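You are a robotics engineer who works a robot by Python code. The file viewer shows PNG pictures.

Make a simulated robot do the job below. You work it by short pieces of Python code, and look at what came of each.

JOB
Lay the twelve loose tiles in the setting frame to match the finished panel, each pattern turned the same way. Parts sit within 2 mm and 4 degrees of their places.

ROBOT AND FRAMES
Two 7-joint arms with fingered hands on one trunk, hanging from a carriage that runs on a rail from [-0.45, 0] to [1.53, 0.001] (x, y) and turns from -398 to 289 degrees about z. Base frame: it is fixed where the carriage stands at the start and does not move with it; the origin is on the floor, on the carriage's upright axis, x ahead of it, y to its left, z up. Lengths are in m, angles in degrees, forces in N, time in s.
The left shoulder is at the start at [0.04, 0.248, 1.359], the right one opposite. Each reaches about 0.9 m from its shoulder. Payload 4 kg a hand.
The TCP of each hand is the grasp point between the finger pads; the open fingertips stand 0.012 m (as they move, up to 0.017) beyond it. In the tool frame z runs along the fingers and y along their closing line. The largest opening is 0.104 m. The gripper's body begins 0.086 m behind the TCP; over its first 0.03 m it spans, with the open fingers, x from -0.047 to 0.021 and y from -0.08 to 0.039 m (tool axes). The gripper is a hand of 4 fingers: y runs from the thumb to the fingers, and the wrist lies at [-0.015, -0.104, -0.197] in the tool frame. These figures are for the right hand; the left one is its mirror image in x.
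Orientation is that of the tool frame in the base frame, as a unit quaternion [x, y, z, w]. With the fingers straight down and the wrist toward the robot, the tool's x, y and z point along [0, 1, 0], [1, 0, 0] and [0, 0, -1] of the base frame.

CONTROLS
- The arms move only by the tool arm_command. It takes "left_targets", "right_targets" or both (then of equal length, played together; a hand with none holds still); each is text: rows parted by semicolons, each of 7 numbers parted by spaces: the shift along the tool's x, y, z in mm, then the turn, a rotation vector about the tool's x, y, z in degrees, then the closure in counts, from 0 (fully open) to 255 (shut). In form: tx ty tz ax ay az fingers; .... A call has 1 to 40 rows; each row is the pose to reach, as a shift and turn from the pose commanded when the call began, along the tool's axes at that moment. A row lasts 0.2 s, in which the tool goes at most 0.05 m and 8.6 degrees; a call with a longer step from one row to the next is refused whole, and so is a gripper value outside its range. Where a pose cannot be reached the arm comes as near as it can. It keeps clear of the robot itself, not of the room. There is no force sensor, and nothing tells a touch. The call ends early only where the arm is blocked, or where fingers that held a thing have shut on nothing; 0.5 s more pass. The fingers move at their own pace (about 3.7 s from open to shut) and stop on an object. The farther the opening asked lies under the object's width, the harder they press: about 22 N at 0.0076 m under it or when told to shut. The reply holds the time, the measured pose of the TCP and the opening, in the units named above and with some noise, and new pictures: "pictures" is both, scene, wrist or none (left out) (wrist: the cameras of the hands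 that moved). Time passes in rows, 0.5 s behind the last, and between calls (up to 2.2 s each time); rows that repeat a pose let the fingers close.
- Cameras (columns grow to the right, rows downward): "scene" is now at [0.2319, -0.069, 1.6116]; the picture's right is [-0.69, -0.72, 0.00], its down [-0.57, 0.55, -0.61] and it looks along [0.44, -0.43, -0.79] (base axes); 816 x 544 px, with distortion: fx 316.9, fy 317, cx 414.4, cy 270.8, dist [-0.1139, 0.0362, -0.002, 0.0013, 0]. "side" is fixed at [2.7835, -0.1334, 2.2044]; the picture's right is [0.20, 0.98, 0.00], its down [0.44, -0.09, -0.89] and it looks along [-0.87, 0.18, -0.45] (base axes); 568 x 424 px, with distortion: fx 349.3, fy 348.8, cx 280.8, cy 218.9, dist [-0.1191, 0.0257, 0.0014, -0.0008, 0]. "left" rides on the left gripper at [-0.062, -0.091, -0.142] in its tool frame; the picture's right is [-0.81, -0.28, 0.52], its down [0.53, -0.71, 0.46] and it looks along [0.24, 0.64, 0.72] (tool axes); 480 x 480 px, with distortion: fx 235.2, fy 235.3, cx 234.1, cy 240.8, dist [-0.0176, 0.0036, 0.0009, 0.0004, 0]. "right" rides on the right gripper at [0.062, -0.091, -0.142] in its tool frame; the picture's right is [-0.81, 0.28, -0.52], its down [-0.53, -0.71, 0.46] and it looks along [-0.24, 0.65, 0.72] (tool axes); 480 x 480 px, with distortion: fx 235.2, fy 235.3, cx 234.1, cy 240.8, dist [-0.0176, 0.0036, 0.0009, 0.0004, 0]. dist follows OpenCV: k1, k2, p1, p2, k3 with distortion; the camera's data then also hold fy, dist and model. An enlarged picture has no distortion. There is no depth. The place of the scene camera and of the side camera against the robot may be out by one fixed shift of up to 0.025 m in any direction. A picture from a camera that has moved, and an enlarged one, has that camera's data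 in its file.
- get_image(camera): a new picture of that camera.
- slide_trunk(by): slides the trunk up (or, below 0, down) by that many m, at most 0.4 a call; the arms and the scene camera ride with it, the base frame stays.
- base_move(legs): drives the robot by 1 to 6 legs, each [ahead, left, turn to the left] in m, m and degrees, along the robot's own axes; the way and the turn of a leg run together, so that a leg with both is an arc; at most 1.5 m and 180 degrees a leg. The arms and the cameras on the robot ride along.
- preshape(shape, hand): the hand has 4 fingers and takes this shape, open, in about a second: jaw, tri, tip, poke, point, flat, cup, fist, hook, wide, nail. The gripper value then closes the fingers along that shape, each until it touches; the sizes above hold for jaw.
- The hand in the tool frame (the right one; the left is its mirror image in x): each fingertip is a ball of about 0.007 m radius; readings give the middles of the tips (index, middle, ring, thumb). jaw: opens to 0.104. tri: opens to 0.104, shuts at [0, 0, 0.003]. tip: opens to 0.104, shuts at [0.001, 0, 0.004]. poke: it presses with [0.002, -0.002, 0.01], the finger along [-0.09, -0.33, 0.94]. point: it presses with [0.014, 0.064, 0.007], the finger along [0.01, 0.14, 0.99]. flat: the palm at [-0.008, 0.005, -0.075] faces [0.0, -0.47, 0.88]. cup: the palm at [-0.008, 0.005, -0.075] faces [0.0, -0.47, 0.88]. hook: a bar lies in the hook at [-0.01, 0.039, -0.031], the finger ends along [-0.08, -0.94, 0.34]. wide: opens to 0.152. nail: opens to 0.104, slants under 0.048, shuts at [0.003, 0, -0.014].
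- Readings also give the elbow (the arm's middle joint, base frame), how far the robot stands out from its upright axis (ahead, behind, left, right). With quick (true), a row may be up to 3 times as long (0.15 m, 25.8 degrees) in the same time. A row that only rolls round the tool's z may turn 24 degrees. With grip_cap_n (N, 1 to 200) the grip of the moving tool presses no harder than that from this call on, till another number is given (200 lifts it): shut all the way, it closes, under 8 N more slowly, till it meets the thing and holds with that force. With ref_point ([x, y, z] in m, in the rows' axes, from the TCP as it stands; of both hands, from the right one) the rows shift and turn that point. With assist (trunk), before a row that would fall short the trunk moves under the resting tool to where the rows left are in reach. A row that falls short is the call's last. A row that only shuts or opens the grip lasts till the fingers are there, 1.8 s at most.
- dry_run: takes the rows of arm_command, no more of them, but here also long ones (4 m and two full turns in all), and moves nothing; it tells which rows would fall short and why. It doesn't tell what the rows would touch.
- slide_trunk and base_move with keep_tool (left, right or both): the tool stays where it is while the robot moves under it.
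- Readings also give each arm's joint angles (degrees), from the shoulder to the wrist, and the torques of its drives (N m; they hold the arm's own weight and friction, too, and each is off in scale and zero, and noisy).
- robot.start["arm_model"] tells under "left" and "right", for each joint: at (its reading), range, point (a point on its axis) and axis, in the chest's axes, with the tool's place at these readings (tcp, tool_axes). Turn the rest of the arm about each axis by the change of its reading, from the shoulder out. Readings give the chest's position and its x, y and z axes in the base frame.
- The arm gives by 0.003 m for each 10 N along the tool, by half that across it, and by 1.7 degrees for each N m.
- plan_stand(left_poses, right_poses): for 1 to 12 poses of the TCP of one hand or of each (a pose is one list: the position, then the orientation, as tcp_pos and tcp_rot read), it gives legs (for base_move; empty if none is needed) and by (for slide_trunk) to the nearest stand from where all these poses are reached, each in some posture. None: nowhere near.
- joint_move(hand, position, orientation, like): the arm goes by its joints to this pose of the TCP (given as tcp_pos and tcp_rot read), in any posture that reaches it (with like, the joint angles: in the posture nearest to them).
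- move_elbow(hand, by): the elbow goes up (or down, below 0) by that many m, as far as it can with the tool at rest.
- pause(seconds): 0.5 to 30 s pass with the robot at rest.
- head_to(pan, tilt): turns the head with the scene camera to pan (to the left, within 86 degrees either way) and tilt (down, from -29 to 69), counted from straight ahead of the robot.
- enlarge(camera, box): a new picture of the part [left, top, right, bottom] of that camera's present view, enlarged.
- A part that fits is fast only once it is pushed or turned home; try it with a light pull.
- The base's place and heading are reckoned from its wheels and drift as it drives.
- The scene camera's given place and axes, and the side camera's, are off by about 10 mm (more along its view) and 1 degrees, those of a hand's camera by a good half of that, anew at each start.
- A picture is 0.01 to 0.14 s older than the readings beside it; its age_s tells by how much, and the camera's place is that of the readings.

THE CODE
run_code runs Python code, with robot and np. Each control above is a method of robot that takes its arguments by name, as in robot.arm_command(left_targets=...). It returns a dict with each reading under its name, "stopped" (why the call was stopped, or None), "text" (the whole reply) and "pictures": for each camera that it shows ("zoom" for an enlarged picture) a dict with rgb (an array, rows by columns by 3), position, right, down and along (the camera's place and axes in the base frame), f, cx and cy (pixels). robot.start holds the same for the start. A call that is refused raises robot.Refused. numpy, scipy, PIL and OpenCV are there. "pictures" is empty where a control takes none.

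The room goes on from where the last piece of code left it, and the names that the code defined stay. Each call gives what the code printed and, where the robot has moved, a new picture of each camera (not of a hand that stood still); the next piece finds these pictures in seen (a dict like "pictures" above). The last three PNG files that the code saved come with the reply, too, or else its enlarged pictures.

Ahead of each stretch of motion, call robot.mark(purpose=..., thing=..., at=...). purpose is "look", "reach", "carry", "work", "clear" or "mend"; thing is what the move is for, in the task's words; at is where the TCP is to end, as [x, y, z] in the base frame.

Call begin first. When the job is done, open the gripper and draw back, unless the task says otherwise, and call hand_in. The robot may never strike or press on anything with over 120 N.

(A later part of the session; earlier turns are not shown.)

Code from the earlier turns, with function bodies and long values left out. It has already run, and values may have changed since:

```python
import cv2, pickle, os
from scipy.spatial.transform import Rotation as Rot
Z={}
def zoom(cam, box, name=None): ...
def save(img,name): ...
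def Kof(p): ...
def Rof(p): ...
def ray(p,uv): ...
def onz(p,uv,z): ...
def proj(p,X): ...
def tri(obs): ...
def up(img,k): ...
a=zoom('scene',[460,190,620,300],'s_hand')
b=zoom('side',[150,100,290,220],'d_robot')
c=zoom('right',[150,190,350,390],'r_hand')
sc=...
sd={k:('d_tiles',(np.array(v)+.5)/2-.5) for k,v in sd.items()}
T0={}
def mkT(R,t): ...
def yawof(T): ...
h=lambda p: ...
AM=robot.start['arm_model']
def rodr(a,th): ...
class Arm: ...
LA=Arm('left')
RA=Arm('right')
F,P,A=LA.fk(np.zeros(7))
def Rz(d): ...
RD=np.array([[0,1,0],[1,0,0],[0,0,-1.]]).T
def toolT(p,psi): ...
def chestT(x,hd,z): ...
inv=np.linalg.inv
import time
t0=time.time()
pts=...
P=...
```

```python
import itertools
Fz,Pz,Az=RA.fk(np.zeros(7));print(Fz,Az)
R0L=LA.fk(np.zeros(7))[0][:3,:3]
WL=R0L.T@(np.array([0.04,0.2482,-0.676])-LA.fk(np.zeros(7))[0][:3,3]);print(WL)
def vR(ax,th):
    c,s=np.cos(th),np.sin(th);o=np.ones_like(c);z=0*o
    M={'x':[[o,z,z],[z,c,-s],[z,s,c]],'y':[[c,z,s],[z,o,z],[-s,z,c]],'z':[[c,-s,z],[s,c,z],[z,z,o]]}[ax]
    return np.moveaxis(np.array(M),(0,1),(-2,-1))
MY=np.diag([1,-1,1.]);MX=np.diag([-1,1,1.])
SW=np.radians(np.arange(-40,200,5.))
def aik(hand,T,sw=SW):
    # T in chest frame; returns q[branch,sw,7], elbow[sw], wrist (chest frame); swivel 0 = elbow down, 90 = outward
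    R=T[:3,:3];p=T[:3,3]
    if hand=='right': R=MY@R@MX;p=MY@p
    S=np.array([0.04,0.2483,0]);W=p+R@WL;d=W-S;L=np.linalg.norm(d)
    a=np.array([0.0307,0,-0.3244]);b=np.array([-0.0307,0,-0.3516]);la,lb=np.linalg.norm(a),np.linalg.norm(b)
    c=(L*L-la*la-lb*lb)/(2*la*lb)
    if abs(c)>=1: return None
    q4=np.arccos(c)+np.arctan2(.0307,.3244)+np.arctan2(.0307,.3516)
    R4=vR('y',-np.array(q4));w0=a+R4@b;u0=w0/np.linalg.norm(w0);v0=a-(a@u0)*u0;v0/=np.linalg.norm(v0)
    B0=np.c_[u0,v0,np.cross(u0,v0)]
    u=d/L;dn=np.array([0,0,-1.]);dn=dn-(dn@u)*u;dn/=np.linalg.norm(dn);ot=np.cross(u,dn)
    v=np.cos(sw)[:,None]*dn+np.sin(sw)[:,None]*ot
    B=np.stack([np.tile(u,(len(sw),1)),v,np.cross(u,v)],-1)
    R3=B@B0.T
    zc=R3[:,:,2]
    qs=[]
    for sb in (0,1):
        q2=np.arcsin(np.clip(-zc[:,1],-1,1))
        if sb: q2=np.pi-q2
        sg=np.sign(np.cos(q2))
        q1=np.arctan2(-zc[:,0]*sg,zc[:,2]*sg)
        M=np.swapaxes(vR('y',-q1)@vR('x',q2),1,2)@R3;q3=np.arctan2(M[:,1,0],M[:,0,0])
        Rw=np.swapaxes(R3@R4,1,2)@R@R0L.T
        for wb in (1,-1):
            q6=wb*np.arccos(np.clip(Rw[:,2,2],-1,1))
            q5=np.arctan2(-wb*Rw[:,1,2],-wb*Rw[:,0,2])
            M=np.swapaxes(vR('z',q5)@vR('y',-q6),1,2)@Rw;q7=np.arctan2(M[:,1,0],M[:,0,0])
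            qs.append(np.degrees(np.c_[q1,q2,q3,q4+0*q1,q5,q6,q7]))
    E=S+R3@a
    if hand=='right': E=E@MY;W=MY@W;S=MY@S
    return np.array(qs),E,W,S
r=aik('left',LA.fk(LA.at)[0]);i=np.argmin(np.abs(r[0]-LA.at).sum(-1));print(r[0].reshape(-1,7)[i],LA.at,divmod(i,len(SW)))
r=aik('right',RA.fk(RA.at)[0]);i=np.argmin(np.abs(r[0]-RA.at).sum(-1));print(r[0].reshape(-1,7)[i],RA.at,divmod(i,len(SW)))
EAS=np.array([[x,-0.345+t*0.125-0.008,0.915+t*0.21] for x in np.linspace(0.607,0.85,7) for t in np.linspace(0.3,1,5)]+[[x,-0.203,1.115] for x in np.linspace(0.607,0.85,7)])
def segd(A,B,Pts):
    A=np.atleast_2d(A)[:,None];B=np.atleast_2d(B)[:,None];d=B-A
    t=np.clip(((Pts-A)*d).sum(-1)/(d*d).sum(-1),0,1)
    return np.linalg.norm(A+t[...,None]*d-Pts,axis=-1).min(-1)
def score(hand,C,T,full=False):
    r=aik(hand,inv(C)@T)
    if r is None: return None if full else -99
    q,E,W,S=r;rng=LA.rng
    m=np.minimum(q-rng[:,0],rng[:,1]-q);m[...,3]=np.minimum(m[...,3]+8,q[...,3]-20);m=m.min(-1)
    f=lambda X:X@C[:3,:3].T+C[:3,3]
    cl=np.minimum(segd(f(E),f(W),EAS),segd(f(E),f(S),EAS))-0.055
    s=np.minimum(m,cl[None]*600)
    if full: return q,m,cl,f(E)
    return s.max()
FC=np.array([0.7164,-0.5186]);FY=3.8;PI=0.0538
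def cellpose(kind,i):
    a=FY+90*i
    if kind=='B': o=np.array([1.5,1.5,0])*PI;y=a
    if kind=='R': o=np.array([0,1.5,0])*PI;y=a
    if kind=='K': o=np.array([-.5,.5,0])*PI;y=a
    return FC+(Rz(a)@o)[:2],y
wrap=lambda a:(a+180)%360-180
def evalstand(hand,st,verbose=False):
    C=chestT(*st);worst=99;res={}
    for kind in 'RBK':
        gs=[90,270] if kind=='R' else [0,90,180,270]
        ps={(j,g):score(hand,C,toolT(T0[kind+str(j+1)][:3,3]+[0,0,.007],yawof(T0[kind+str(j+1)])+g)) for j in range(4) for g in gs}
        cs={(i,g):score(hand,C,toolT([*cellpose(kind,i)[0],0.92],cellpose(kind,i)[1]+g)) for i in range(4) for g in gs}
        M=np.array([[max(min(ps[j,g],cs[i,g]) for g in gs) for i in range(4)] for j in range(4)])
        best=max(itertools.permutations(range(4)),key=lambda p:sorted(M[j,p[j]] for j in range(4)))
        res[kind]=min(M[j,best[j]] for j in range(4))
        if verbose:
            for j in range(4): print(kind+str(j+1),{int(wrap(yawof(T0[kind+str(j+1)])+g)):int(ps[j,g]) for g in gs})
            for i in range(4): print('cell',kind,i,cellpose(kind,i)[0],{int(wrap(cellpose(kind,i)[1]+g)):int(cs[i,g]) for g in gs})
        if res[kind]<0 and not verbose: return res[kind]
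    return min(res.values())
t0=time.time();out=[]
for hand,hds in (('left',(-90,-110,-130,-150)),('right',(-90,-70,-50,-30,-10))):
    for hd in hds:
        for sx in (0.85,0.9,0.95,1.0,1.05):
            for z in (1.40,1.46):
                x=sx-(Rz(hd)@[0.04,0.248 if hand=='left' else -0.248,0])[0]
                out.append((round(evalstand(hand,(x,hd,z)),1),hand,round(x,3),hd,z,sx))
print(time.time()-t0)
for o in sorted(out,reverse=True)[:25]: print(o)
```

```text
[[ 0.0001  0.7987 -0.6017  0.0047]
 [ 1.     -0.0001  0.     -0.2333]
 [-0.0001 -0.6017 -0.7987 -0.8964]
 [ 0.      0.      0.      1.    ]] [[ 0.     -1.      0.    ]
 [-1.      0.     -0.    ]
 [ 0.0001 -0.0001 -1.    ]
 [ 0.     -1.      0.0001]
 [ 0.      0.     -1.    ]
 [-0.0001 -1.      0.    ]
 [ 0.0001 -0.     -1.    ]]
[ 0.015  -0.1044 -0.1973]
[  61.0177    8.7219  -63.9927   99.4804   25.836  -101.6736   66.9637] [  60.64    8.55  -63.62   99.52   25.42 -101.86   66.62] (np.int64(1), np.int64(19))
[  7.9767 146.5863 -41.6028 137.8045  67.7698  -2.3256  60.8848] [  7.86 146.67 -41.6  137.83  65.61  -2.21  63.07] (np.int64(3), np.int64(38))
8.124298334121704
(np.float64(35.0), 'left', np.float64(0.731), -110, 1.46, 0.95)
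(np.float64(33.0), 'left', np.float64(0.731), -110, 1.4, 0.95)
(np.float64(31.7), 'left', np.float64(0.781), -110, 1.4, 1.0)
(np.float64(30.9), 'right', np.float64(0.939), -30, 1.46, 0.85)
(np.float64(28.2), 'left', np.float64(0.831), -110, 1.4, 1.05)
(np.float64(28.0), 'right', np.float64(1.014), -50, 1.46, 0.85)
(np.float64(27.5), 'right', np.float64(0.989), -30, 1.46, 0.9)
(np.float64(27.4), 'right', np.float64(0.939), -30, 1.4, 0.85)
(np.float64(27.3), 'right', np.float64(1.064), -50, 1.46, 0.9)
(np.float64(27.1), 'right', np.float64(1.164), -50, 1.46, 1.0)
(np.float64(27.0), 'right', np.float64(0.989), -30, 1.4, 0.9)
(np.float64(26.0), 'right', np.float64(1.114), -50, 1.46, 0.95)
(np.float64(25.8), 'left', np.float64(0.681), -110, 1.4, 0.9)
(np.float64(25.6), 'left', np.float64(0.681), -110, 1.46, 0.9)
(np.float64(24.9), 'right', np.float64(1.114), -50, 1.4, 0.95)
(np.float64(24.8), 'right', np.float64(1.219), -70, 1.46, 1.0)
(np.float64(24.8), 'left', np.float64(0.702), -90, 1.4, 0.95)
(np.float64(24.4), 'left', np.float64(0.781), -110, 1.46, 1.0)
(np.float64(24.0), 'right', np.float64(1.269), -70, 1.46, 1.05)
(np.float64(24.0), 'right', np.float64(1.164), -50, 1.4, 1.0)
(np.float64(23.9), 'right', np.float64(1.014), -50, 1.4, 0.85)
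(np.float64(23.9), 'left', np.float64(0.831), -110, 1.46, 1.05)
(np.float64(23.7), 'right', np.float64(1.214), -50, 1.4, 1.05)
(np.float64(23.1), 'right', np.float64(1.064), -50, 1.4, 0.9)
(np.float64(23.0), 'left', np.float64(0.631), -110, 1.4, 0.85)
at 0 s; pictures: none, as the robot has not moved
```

```python
print(evalstand('left',(0.75,-110,1.44),True))
print(evalstand('right',(0.96,-32,1.45),True))
```

```text
R1 {-161: 20, 18: 26}
R2 {-177: 39, 2: 32}
R3 {170: 56, -9: 30}
R4 {175: 42, -4: 24}
cell R 0 [ 0.7111 -0.4381] {93: 39, -86: 20}
cell R 1 [ 0.6359 -0.5239] {-176: 55, 3: 6}
cell R 2 [ 0.7217 -0.5991] {-86: 49, 93: -99}
cell R 3 [ 0.7969 -0.5133] {3: 26, -176: 60}
B1 {-80: 49, 9: 35, 99: 29, -170: 21}
B2 {-58: 62, 31: 28, 121: -99, -148: 24}
B3 {147: 53, -122: 47, -32: 34, 57: 31}
B4 {179: 32, -90: 63, 0: 32, 89: -99}
cell B 0 [ 0.7916 -0.4327] {3: 24, 93: 41, -176: 46, -86: 17}
cell B 1 [ 0.6305 -0.4434] {93: 30, -176: 58, -86: 23, 3: 18}
cell B 2 [ 0.6412 -0.6045] {-176: 35, -86: 42, 3: -99, 93: -99}
cell B 3 [ 0.8023 -0.5938] {-86: 53, 3: 26, 93: -99, -176: 52}
K1 {-7: 46, 82: -99, 172: -99, -97: 41}
K2 {-125: 38, -35: 14, 54: 39, 144: 51}
K3 {42: 28, 132: 47, -137: 50, -47: 35}
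K4 {0: 25, 90: 40, -179: 48, -89: 22}
cell K 0 [ 0.6878 -0.4935] {3: 24, 93: 27, -176: 63, -86: 38}
cell K 1 [ 0.6913 -0.5472] {93: -99, -176: 57, -86: 43, 3: 22}
cell K 2 [ 0.745  -0.5437] {-176: 62, -86: 45, 3: 25, 93: 17}
cell K 3 [ 0.7415 -0.49  ] {-86: 39, 3: 25, 93: 36, -176: 58}
26.41893115558872
R1 {-161: -99, 18: 50}
R2 {-177: 25, 2: 59}
R3 {170: 30, -9: 43}
R4 {175: 30, -4: 27}
cell R 0 [ 0.7111 -0.4381] {93: 48, -86: 7}
cell R 1 [ 0.6359 -0.5239] {-176: 35, 3: 20}
cell R 2 [ 0.7217 -0.5991] {-86: 18, 93: 48}
cell R 3 [ 0.7969 -0.5133] {3: 48, -176: 38}
B1 {-80: 36, 9: 59, 99: -99, -170: -99}
B2 {-58: 64, 31: 37, 121: -99, -148: 31}
B3 {147: 34, -122: 24, -32: 36, 57: 59}
B4 {179: 35, -90: 47, 0: 61, 89: 36}
cell B 0 [ 0.7916 -0.4327] {3: 41, 93: 45, -176: 29, -86: 0}
cell B 1 [ 0.6305 -0.4434] {93: 48, -176: 21, -86: 7, 3: 14}
cell B 2 [ 0.6412 -0.6045] {-176: 48, -86: 30, 3: 27, 93: 40}
cell B 3 [ 0.8023 -0.5938] {-86: 19, 3: 50, 93: 46, -176: 42}
K1 {-7: 46, 82: -99, 172: -99, -97: 28}
K2 {-125: 20, -35: 31, 54: 42, 144: 38}
K3 {42: 51, 132: 39, -137: 23, -47: 24}
K4 {0: 36, 90: 47, -179: 34, -89: 14}
cell K 0 [ 0.6878 -0.4935] {3: 34, 93: 50, -176: 33, -86: 14}
cell K 1 [ 0.6913 -0.5472] {93: 53, -176: 41, -86: 20, 3: 46}
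cell K 2 [ 0.745  -0.5437] {-176: 41, -86: 11, 3: 49, 93: 46}
cell K 3 [ 0.7415 -0.49  ] {-86: 14, 3: 48, 93: 51, -176: 35}
30.222001927109716
at 0 s; pictures: none, as the robot has not moved
```

```python
plan=[('B2',2,0),('B4',1,90),('B1',3,0),('B3',0,90),('B3',0,180),('R3',1,90),('R4',0,90),('R2',2,90),('R1',3,270),('K4',0,180),('K3',1,90),('K2',2,0),('K1',3,270)]
C=chestT(0.75,-110,1.44)
def show(T):
    q,m,cl,E=score('left',C,T,True);s=np.minimum(m,cl[None]*600);o=''
    for b in (0,1):
        i=s[b].argmax();ok=np.degrees(SW[s[b]>8])
        o+=' | b%d %3d sw%4d [%s] %s'%(b,s[b,i],np.degrees(SW[i]),'%d..%d'%(ok.min(),ok.max()) if len(ok) else '',np.round(q[b,i]).astype(int))
    return o+' mincl %.2f'%cl[(m[:2].max(0)>0)].min()
for n,i,g in plan:
    print(n,'pick %4d'%wrap(yawof(T0[n])+g),show(toolT(T0[n][:3,3]+[0,0,.007],yawof(T0[n])+g)))
    c,y=cellpose(n[0],i)
    print('  place%4d'%wrap(y+g),show(toolT([*c,.92],y+g)))
```

```text
B2 pick  -58  | b0  10 sw 119 [95..135] [  34   78  -80   82 -153   37  -77] | b1  62 sw 105 [-40..135] [ -1  73 -35  82  25 -41  89] mincl 0.03
  place-176  | b0  35 sw  35 [-10..130] [  36   13  -35   55 -119   58  122] | b1  35 sw  35 [-25..119] [ 36  13 -35  55  61 -58 -58] mincl 0.02
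B4 pick  -90  | b0   4 sw 105 [] [  51   62  -93   88 -159   40  -92] | b1  63 sw  59 [-14..130] [  5  44 -23  88  16 -50  48] mincl -0.03
  place-176  | b0  27 sw  29 [14..119] [  13   19  -37   91 -136   59  144] | b1  58 sw  75 [14..125] [ 46  36 -84  91  59 -35 -10] mincl -0.05
B1 pick  -80  | b0  33 sw  35 [-10..185] [ -24   13   65   86 -130   58  139] | b1  37 sw  40 [-40..185] [-27  15  62  86  53 -56 -39] mincl 0.10
  place -86  | b0  12 sw 119 [105..125] [  81   37 -132   92 -151   54  -59] | b1  53 sw  90 [5..125] [ 53  46 -93  92  19 -62  98] mincl -0.05
B3 pick -122  | b0  32 sw  35 [-14..115] [ -25   14   30  105 -132   60  137] | b1  47 sw 130 [-14..130] [ 29  88 -87 105 -21 -10 100] mincl -0.03
  place  93  | b0  41 sw 100 [45..130] [  65   37 -106   80  -70   73   58] | b1  41 sw 100 [45..130] [  65   37 -106   80  110  -73 -122] mincl 0.09
B3 pick  -32  | b0  15 sw   0 [-10..125] [ -14   -6   22  109  149   73 -121] | b1  34 sw 100 [-10..125] [ 20  71 -67 109  21 -81 135] mincl 0.01
  place-176  | b0  40 sw  45 [-10..105] [  -5   35  -21  105 -123   59  131] | b1  46 sw  35 [-10..119] [ -8  27 -14 105  53 -66 -54] mincl -0.03
R3 pick  170  | b0  56 sw 119 [25..140] [ -4  80 -39  76 -44  55  60] | b1  43 sw 100 [25..135] [ -22   68   -7   76  116  -65 -112] mincl 0.16
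  place-176  | b0  36 sw  35 [10..130] [  24   18  -37   76 -127   58  135] | b1  55 sw  85 [10..125] [ 55  32 -90  76  83 -31 -30] mincl -0.04
R4 pick  175  | b0  42 sw 115 [5..130] [-20  80 -31 109 -68  28  94] | b1  42 sw 115 [5..130] [-20  80 -31 109 112 -28 -86] mincl 0.03
  place  93  | b0  39 sw  95 [35..130] [  64   25 -103   69  -69   75   60] | b1  39 sw  95 [35..130] [  64   25 -103   69  111  -75 -120] mincl 0.04
R2 pick -177  | b0  39 sw 140 [29..155] [-22  83 -34  60 -20  61  42] | b1  35 sw  85 [29..135] [ -31   55   22   60  105  -80 -120] mincl 0.19
  place -86  | b0  19 sw 115 [95..125] [  78   26 -126   83 -145   56  -63] | b1  49 sw  85 [10..125] [ 55  33 -93  83  21 -65  98] mincl -0.05
R1 pick   18  | b0  18 sw 185 [-40..190] [ 138   77  129  106 -142   39   11] | b1  26 sw  50 [-40..190] [-39   3  53 106  -5 -78  86] mincl 0.00
  place-176  | b0  47 sw  45 [-10..125] [   7   33  -22   91 -116   62  124] | b1  60 sw  59 [-10..125] [ 14  43 -36  91  72 -53 -51] mincl -0.04
K4 pick -179  | b0  48 sw  50 [-10..125] [ -17   35   -4  104 -113   65  112] | b1  48 sw  50 [-10..125] [-17  35  -4 104  67 -65 -68] mincl -0.01
  place-176  | b0  36 sw  35 [5..125] [  14   23  -31   88 -128   61  135] | b1  63 sw  75 [5..125] [ 41  41 -74  88  72 -37 -29] mincl -0.05
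K3 pick  132  | b0  47 sw 105 [29..135] [ 53  57 -91  71 -60  67  60] | b1  45 sw 100 [29..135] [  48   57  -82   71  115  -70 -119] mincl 0.11
  place-176  | b0  42 sw  40 [0..130] [  23   24  -34   77 -120   59  130] | b1  57 sw  65 [0..125] [ 37  35 -60  77  75 -45 -43] mincl -0.03
K2 pick -125  | b0  20 sw 185 [29..190] [149  79 118 113  98  40 -23] | b1  20 sw  55 [29..190] [-45  -3  50 113  67 -66 -73] mincl -0.03
  place-176  | b0  45 sw  45 [-5..130] [  18   30  -31   82 -116   60  127] | b1  62 sw  65 [-5..125] [ 29  40 -53  82  76 -48 -48] mincl -0.04
K1 pick  -97  | b0  41 sw  29 [-10..160] [ -11   31   60   61 -123   63  118] | b1  41 sw   0 [-40..160] [  5  25  78  61  35 -73 -73] mincl 0.18
  place-176  | b0  40 sw  40 [0..125] [   9   29  -27   93 -123   61  131] | b1  58 sw  55 [0..125] [ 16  39 -41  93  64 -52 -43] mincl -0.05
at 0 s; pictures: none, as the robot has not moved
```

```python
robot.mark(purpose='reach',thing='loose tiles and setting frame',at=[0.511,-0.475,1.222])
r=robot.slide_trunk(by=0.08);print(r['stopped'])
r=robot.base_move(legs=[[0.75,0,0],[0,0,-110]]);print(r['stopped'])
r=robot.head_to(pan=48,tilt=60);print(r['text'])
LAST=r
```

```text
None
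None
clock: 12.1
left_tcp_pos: [0.5024, -0.4712, 1.2212]
left_tcp_rot: [0.984, -0.181, 0.0, 0.0]
left_grip_width: 0.1034
left_shape: jaw
left_fingertips: [[-0.0067, 0.0585, 0.003], [0.0111, 0.0596, 0.0042], [0.0279, 0.0602, -0.0004], [-0.0003, -0.0583, 0.0013]]
left_joint angles: [60.7, 8.6, -63.7, 99.6, 25.5, -101.8, 66.7]
left_joint torques: [11.24, -0.66, 8.2, 4.72, -0.86, 0.4, -0.07]
left_elbow: [0.8788, -0.4026, 1.2954]
right_tcp_pos: [0.2073, -0.1818, 1.237]
right_tcp_rot: [0.984, -0.179, 0.0, 0.0]
right_grip_width: 0.1039
right_shape: jaw
right_fingertips: [[0.006, 0.0584, 0.0026], [-0.0113, 0.0589, 0.0046], [-0.0284, 0.0586, 0.0002], [0.0007, -0.0601, 0.0016]]
right_joint angles: [7.9, 146.7, -41.6, 137.9, 66.3, -2.2, 62.4]
right_joint torques: [5.52, 9.54, 3.11, -4.67, 0.01, 0.39, 0.12]
right_elbow: [0.3222, 0.1305, 1.6995]
trunk travel left (down, up): [-0.721, 0.042]
robot x, y, heading: [0.75, 0.0009, -110.8]
stands out: [0.604, 0.094, 0.334, 0.527]
chest position: [0.7463, 0.0005, 1.4389]
chest axes: [[-0.3548, -0.9349, 0.0], [0.9349, -0.3548, 0.0], [0.0, 0.0, 1.0]]
head pan, tilt: [48.0, 60.0]
at 12 s; pictures: scene, right, left, side
```

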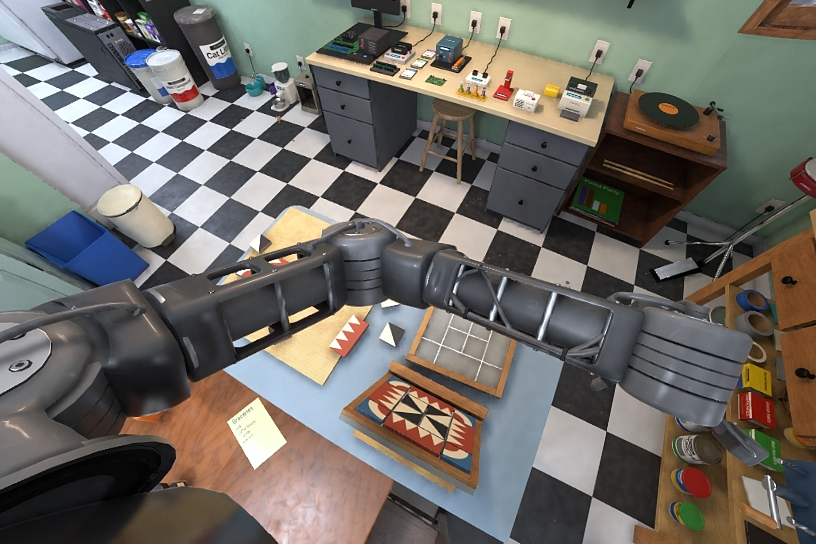

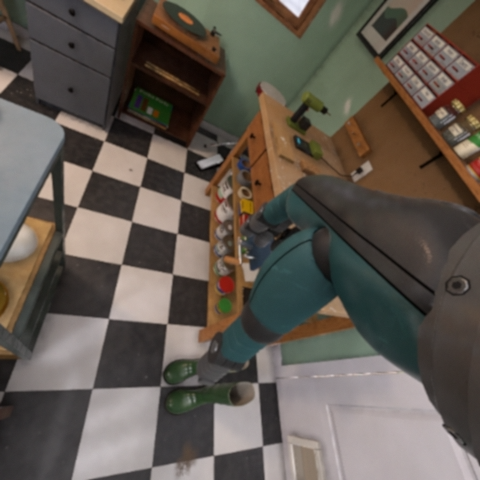

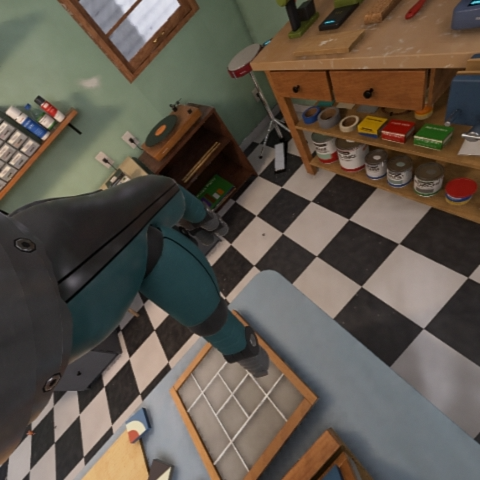

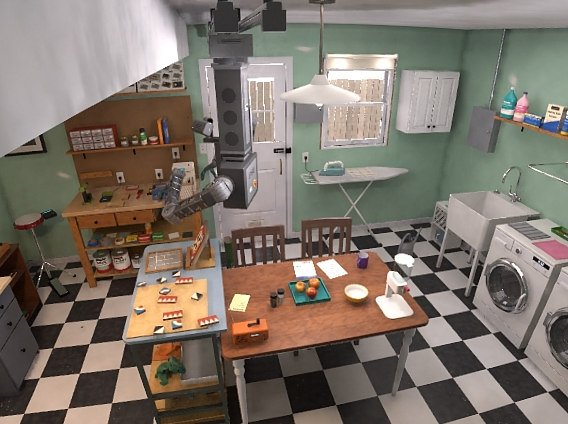

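```python
a=zoom('scene',[335,355,505,500],'s_panel')
b=zoom('scene',[385,305,535,405],'s_frame1')
c=zoom('left',[110,280,330,480],'l_1')
L=[]
for i in range(6):
    r=robot.get_image(camera='left');p=r['pictures']['left']
    print(list(r.keys()) if i==0 else '',p['position'],p['right'],p['down'],p['along'],r.get('left_tcp_pos'),r.get('left_tcp_rot'))
print(r['text'])
print({k:v for k,v in c.items() if k!='rgb'})
print({k:v for k,v in b.items() if k!='rgb'})
print({k:v for k,v in seen['left'].items() if k!='rgb'})
print({k:v for k,v in seen['scene'].items() if k!='rgb'})
save(a['rgb'],'a.png');save(b['rgb'],'b.png');save(up(c['rgb'],2),'c.png')
```

```text
['stopped', 'text', 'taken', 'pictures'] [ 0.4738 -0.3636  1.3636] [-0.6612  0.5447 -0.516 ] [ 0.7502  0.4788 -0.456 ] [-0.0013 -0.6885 -0.7252] None None
 [ 0.4738 -0.3636  1.3636] [-0.6612  0.5447 -0.516 ] [ 0.7502  0.4788 -0.456 ] [-0.0013 -0.6885 -0.7252] None None
 [ 0.4738 -0.3636  1.3636] [-0.6612  0.5447 -0.516 ] [ 0.7502  0.4788 -0.456 ] [-0.0013 -0.6885 -0.7252] None None
 [ 0.4738 -0.3636  1.3636] [-0.6612  0.5447 -0.516 ] [ 0.7502  0.4788 -0.456 ] [-0.0013 -0.6885 -0.7252] None None
 [ 0.4738 -0.3636  1.3636] [-0.6612  0.5447 -0.516 ] [ 0.7502  0.4788 -0.456 ] [-0.0013 -0.6885 -0.7252] None None
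 [ 0.4738 -0.3636  1.3636] [-0.6612  0.5447 -0.516 ] [ 0.7502  0.4788 -0.456 ] [-0.0013 -0.6885 -0.7252] None None
taken
{'position': array([ 0.4738, -0.3636,  1.3636]), 'right': array([-0.6612,  0.5447, -0.516 ]), 'down': array([ 0.7502,  0.4788, -0.456 ]), 'along': array([-0.0013, -0.6885, -0.7252]), 'f': 505.4, 'cx': 271.1, 'cy': -62.8, 'age_s': 0.031}
{'position': array([ 0.7292, -0.2263,  1.6787]), 'right': array([-0.8893, -0.4574,  0.    ]), 'down': array([-0.3961,  0.7702, -0.4999]), 'along': array([ 0.2286, -0.4445, -0.8661]), 'f': 1633.5, 'cx': 163.6, 'cy': -176.7, 'age_s': 0.013}
{'position': array([ 0.4738, -0.3636,  1.3636]), 'right': array([-0.6612,  0.5447, -0.516 ]), 'down': array([ 0.7502,  0.4788, -0.456 ]), 'along': array([-0.0013, -0.6885, -0.7252]), 'f': 235.2, 'cx': 234.1, 'cy': 240.8, 'fy': 235.3, 'dist': array([-0.0176,  0.0036,  0.0009,  0.0004,  0.    ]), 'model': 'radial', 'age_s': 0.031}
{'position': array([ 0.7292, -0.2263,  1.6787]), 'right': array([-0.8893, -0.4574,  0.    ]), 'down': array([-0.3961,  0.7702, -0.4999]), 'along': array([ 0.2286, -0.4445, -0.8661]), 'f': 316.9, 'cx': 414.4, 'cy': 270.8, 'fy': 317.0, 'dist': array([-0.1139,  0.0362, -0.002 ,  0.0013,  0.    ]), 'model': 'radial', 'age_s': 0.013}
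at 12 s; pictures: a.png, b.png, c.png
```

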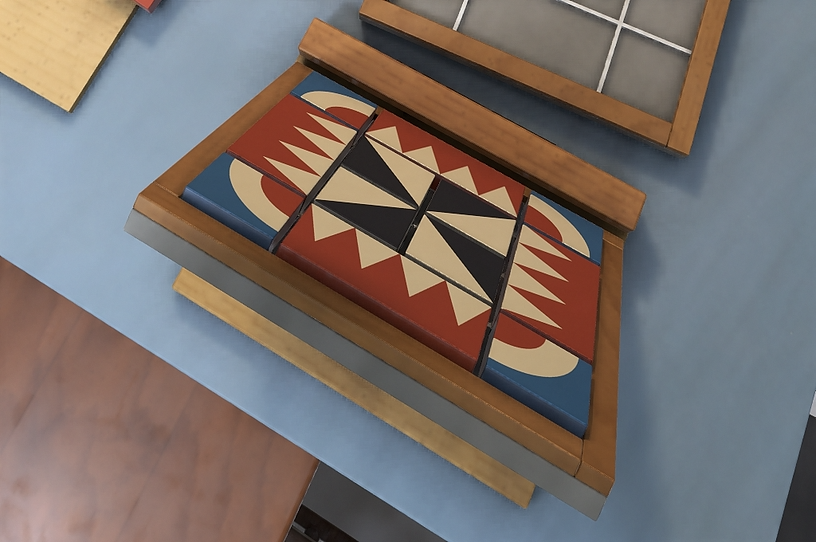

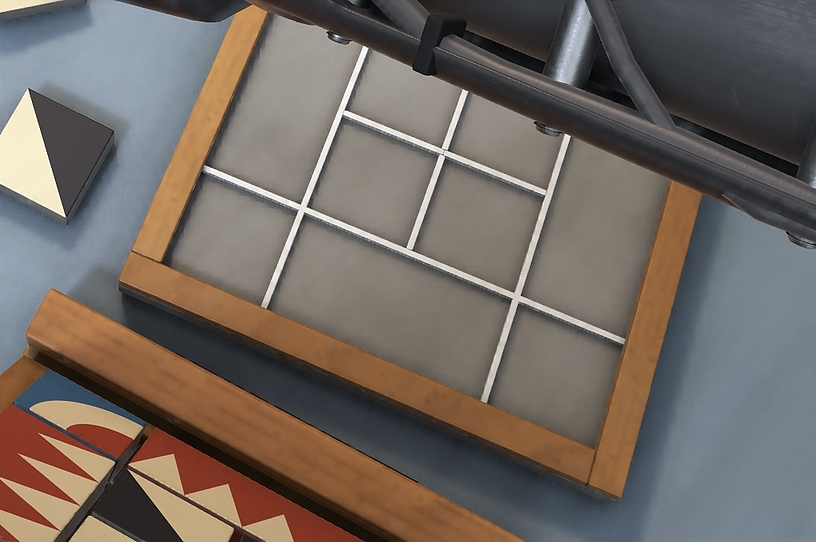

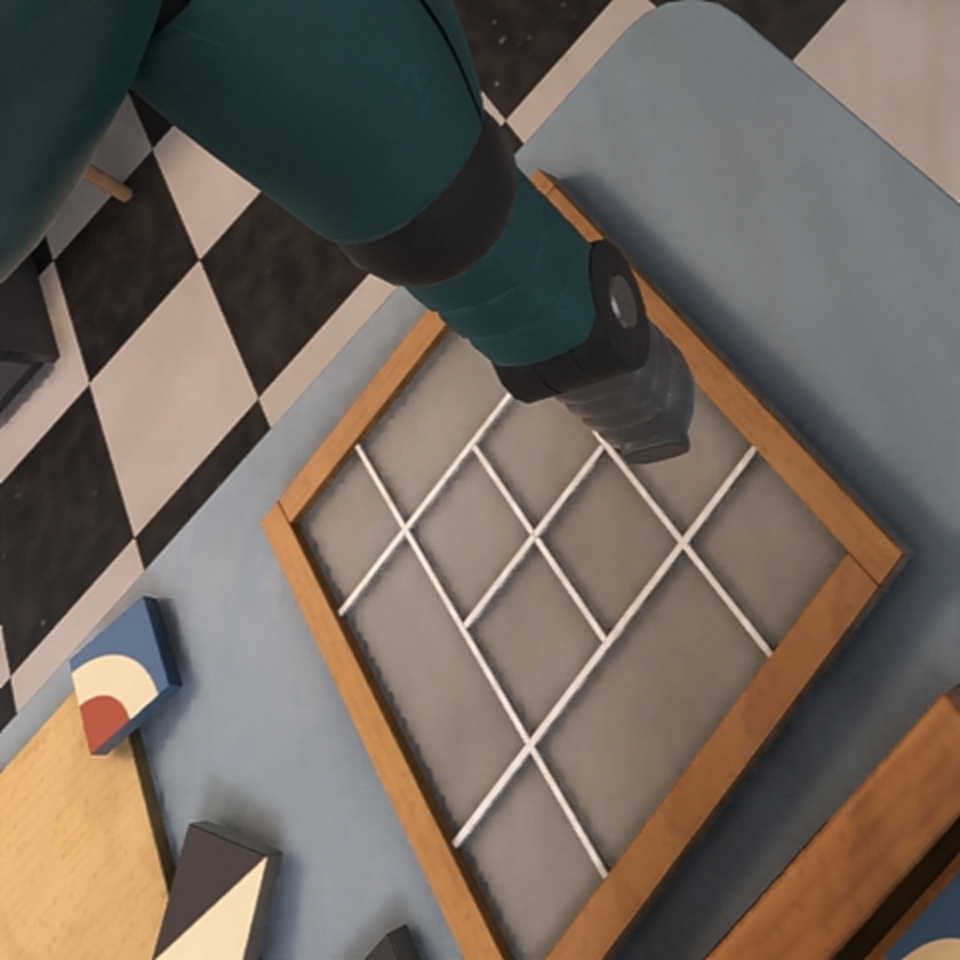

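```python
from scipy.spatial.transform import Slerp
def camT(p): return mkT(Rof(p).T,np.array(p['position']))
def readT(r): return mkT(Rot.from_quat(r['left_tcp_rot']).as_matrix(),r['left_tcp_pos'])
def vec(T): return np.r_[T[:3,3]*1e3,Rot.from_matrix(T[:3,:3]).as_rotvec(degrees=True)]
def unvec(v): return mkT(Rot.from_rotvec(np.array(v[3:6],float),degrees=True).as_matrix(),np.array(v[:3])/1e3)
HE=[inv(readT(robot.start))@camT(robot.start['pictures']['left']),inv(readT(LAST))@camT(seen['left'])]
def meanT(L): return mkT(Rot.from_matrix([T[:3,:3] for T in L]).mean().as_matrix(),np.mean([T[:3,3] for T in L],0))
TC=meanT(HE);print(TC,[vec(inv(TC)@h) for h in HE])
def now():
    return camT(robot.get_image(camera='left')['pictures']['left'])@inv(TC)
def psi(T): return np.degrees(np.arctan2(T[1,1],T[0,1]))
def cnt(w): return float(np.clip(255*(1-w/0.104),0,255))
def rowstr(T0_,Ts,gs):
    return '; '.join(' '.join('%.3f'%x for x in vec(inv(T0_)@T))+' %d'%round(g) for T,g in zip(Ts,gs))
LOG=[]
def send(Ts,gs,base=None,dry=True,**kw):
    global CMD,GR,LAST
    B=CMD if base is None else base
    if np.isscalar(gs): gs=[gs]*len(Ts)
    s=rowstr(B,Ts,gs)
    r=robot.arm_command(left_targets=s,pictures='wrist',**kw)
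    LAST=r;CMD=Ts[-1].copy();GR=gs[-1]
    M=camT(r['pictures']['left'])@inv(TC);HE.append(inv(readT(r))@camT(r['pictures']['left']))
    LOG.append((CMD.copy(),M,{k:v for k,v in r.items() if k!='pictures'}))
    print('t',r['clock'],'stopped',r['stopped'],'pos',M[:3,3],'psi %.2f'%psi(M),'err(tool)',np.round(vec(inv(CMD)@M),2),'w',r['left_grip_width'])
    print('  q',r['left_joint angles'],'elbow',r['left_elbow'],'chest',r['chest position'])
    print('  tips',np.round(np.array(r['left_fingertips'])*1e3,1).tolist())
    return r
def interp(A,B,s):
    d=Rot.from_matrix(B[:3,:3]@A[:3,:3].T).as_rotvec()
    return mkT(Rot.from_rotvec(d*s).as_matrix()@A[:3,:3],A[:3,3]+(B[:3,3]-A[:3,3])*s)
def ease(n): 
    t=np.arange(1,n+1)/n; return 0.5-0.5*np.cos(np.pi*t)
def line(A,B,n): return [interp(A,B,s) for s in ease(n)]
zoom('left',[165,335,320,480],'l_1b');zoom('left',[170,190,250,270],'l_tips_jaw');zoom('left',[210,310,290,390],'l_thumb_jaw')
pre=toolT(T0['B2'][:3,3]+[0,0,0.06],yawof(T0['B2']))
robot.mark(purpose='reach',thing='blue corner tile',at=[float(x) for x in T0['B2'][:3,3]+[0,0,0.007]])
r=robot.preshape(shape='tri',hand='left');print(r['left_fingertips'],r['left_grip_width'])
CMD=now();GR=0
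mid=interp(CMD,pre,0.36)
Ts=line(CMD,mid,10)
print(robot.dry_run(left_targets=rowstr(CMD,Ts+line(mid,pre,16),[90]*26))['text'])
r=send(Ts,list(np.linspace(10,cnt(0.068),10)))
print(r['text'])
```

```text
[[-0.8107  0.5319  0.2447 -0.0642]
 [-0.2742 -0.7141  0.6441 -0.0906]
 [ 0.5173  0.4551  0.7248 -0.1413]
 [ 0.      0.      0.      1.    ]] [array([-0.039 ,  1.1431,  0.84  , -0.0111, -0.0567,  0.0855]), array([ 0.039 , -1.1431, -0.84  ,  0.0111,  0.0567, -0.0855])]
[[-0.0081, 0.0577, 0.0019], [0.0096, 0.0588, 0.0044], [0.0241, -0.0068, -0.0524], [-0.0003, -0.0583, 0.0013]] 0.1021
every row is in reach
left fingertips at the last pose, as now bent (base frame): [[1.233, -0.666, 0.962], [1.248, -0.658, 0.961], [1.226, -0.593, 1.017], [1.178, -0.562, 0.963]]
t 15.5 stopped None pos [ 0.7581 -0.5222  1.1296] psi -92.03 err(tool) [ 2.29  0.23 -0.05 -0.1   0.01  0.15] w 0.0672
  q [45.9, 50.9, -62.3, 125.3, 26.6, -92.9, 81.2] elbow [1.1231, -0.3686, 1.2904] chest [0.7462, 0.0005, 1.4386]
  tips [[-7.9, 40.8, 3.6], [9.1, 38.5, 2.8], [24.8, -7.2, -56.0], [-1.0, -38.8, 2.8]]
clock: 15.5
left_tcp_pos: [0.7556, -0.5216, 1.1287]
left_tcp_rot: [1.0, -0.018, -0.001, 0.001]
left_grip_width: 0.0672
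left_shape: tri
left_fingertips: [[-0.0079, 0.0408, 0.0036], [0.0091, 0.0385, 0.0028], [0.0248, -0.0072, -0.056], [-0.001, -0.0388, 0.0028]]
left_joint angles: [45.9, 50.9, -62.3, 125.3, 26.6, -92.9, 81.2]
left_joint torques: [7.94, 5.16, 8.07, 4.64, -1.07, 0.19, -0.06]
left_elbow: [1.1231, -0.3686, 1.2904]
right_tcp_pos: [0.2072, -0.1818, 1.237]
right_tcp_rot: [0.984, -0.179, 0.0, 0.0]
right_grip_width: 0.1039
right_shape: jaw
right_fingertips: [[0.006, 0.0584, 0.0026], [-0.0113, 0.0589, 0.0046], [-0.0284, 0.0586, 0.0002], [0.0007, -0.0601, 0.0016]]
right_joint angles: [7.9, 146.9, -41.6, 137.9, 66.4, -2.1, 62.4]
right_joint torques: [5.64, 9.31, 3.16, -4.74, 0.01, 0.36, 0.1]
right_elbow: [0.3226, 0.1325, 1.7017]
left joints allow a turn about the tool's z of: [250.0, -80.0]
trunk travel left (down, up): [-0.721, 0.042]
robot x, y, heading: [0.75, 0.0009, -110.8]
stands out: [0.551, 0.094, 0.559, 0.527]
chest position: [0.7462, 0.0005, 1.4386]
chest axes: [[-0.3548, -0.9349, 0.0], [0.9349, -0.3548, -0.0001], [0.0001, 0.0, 1.0]]
head pan, tilt: [48.0, 60.0]
at 16 s; pictures: scene, left, side, 029_zoom.png, 030_zoom.png, 031_zoom.png
```

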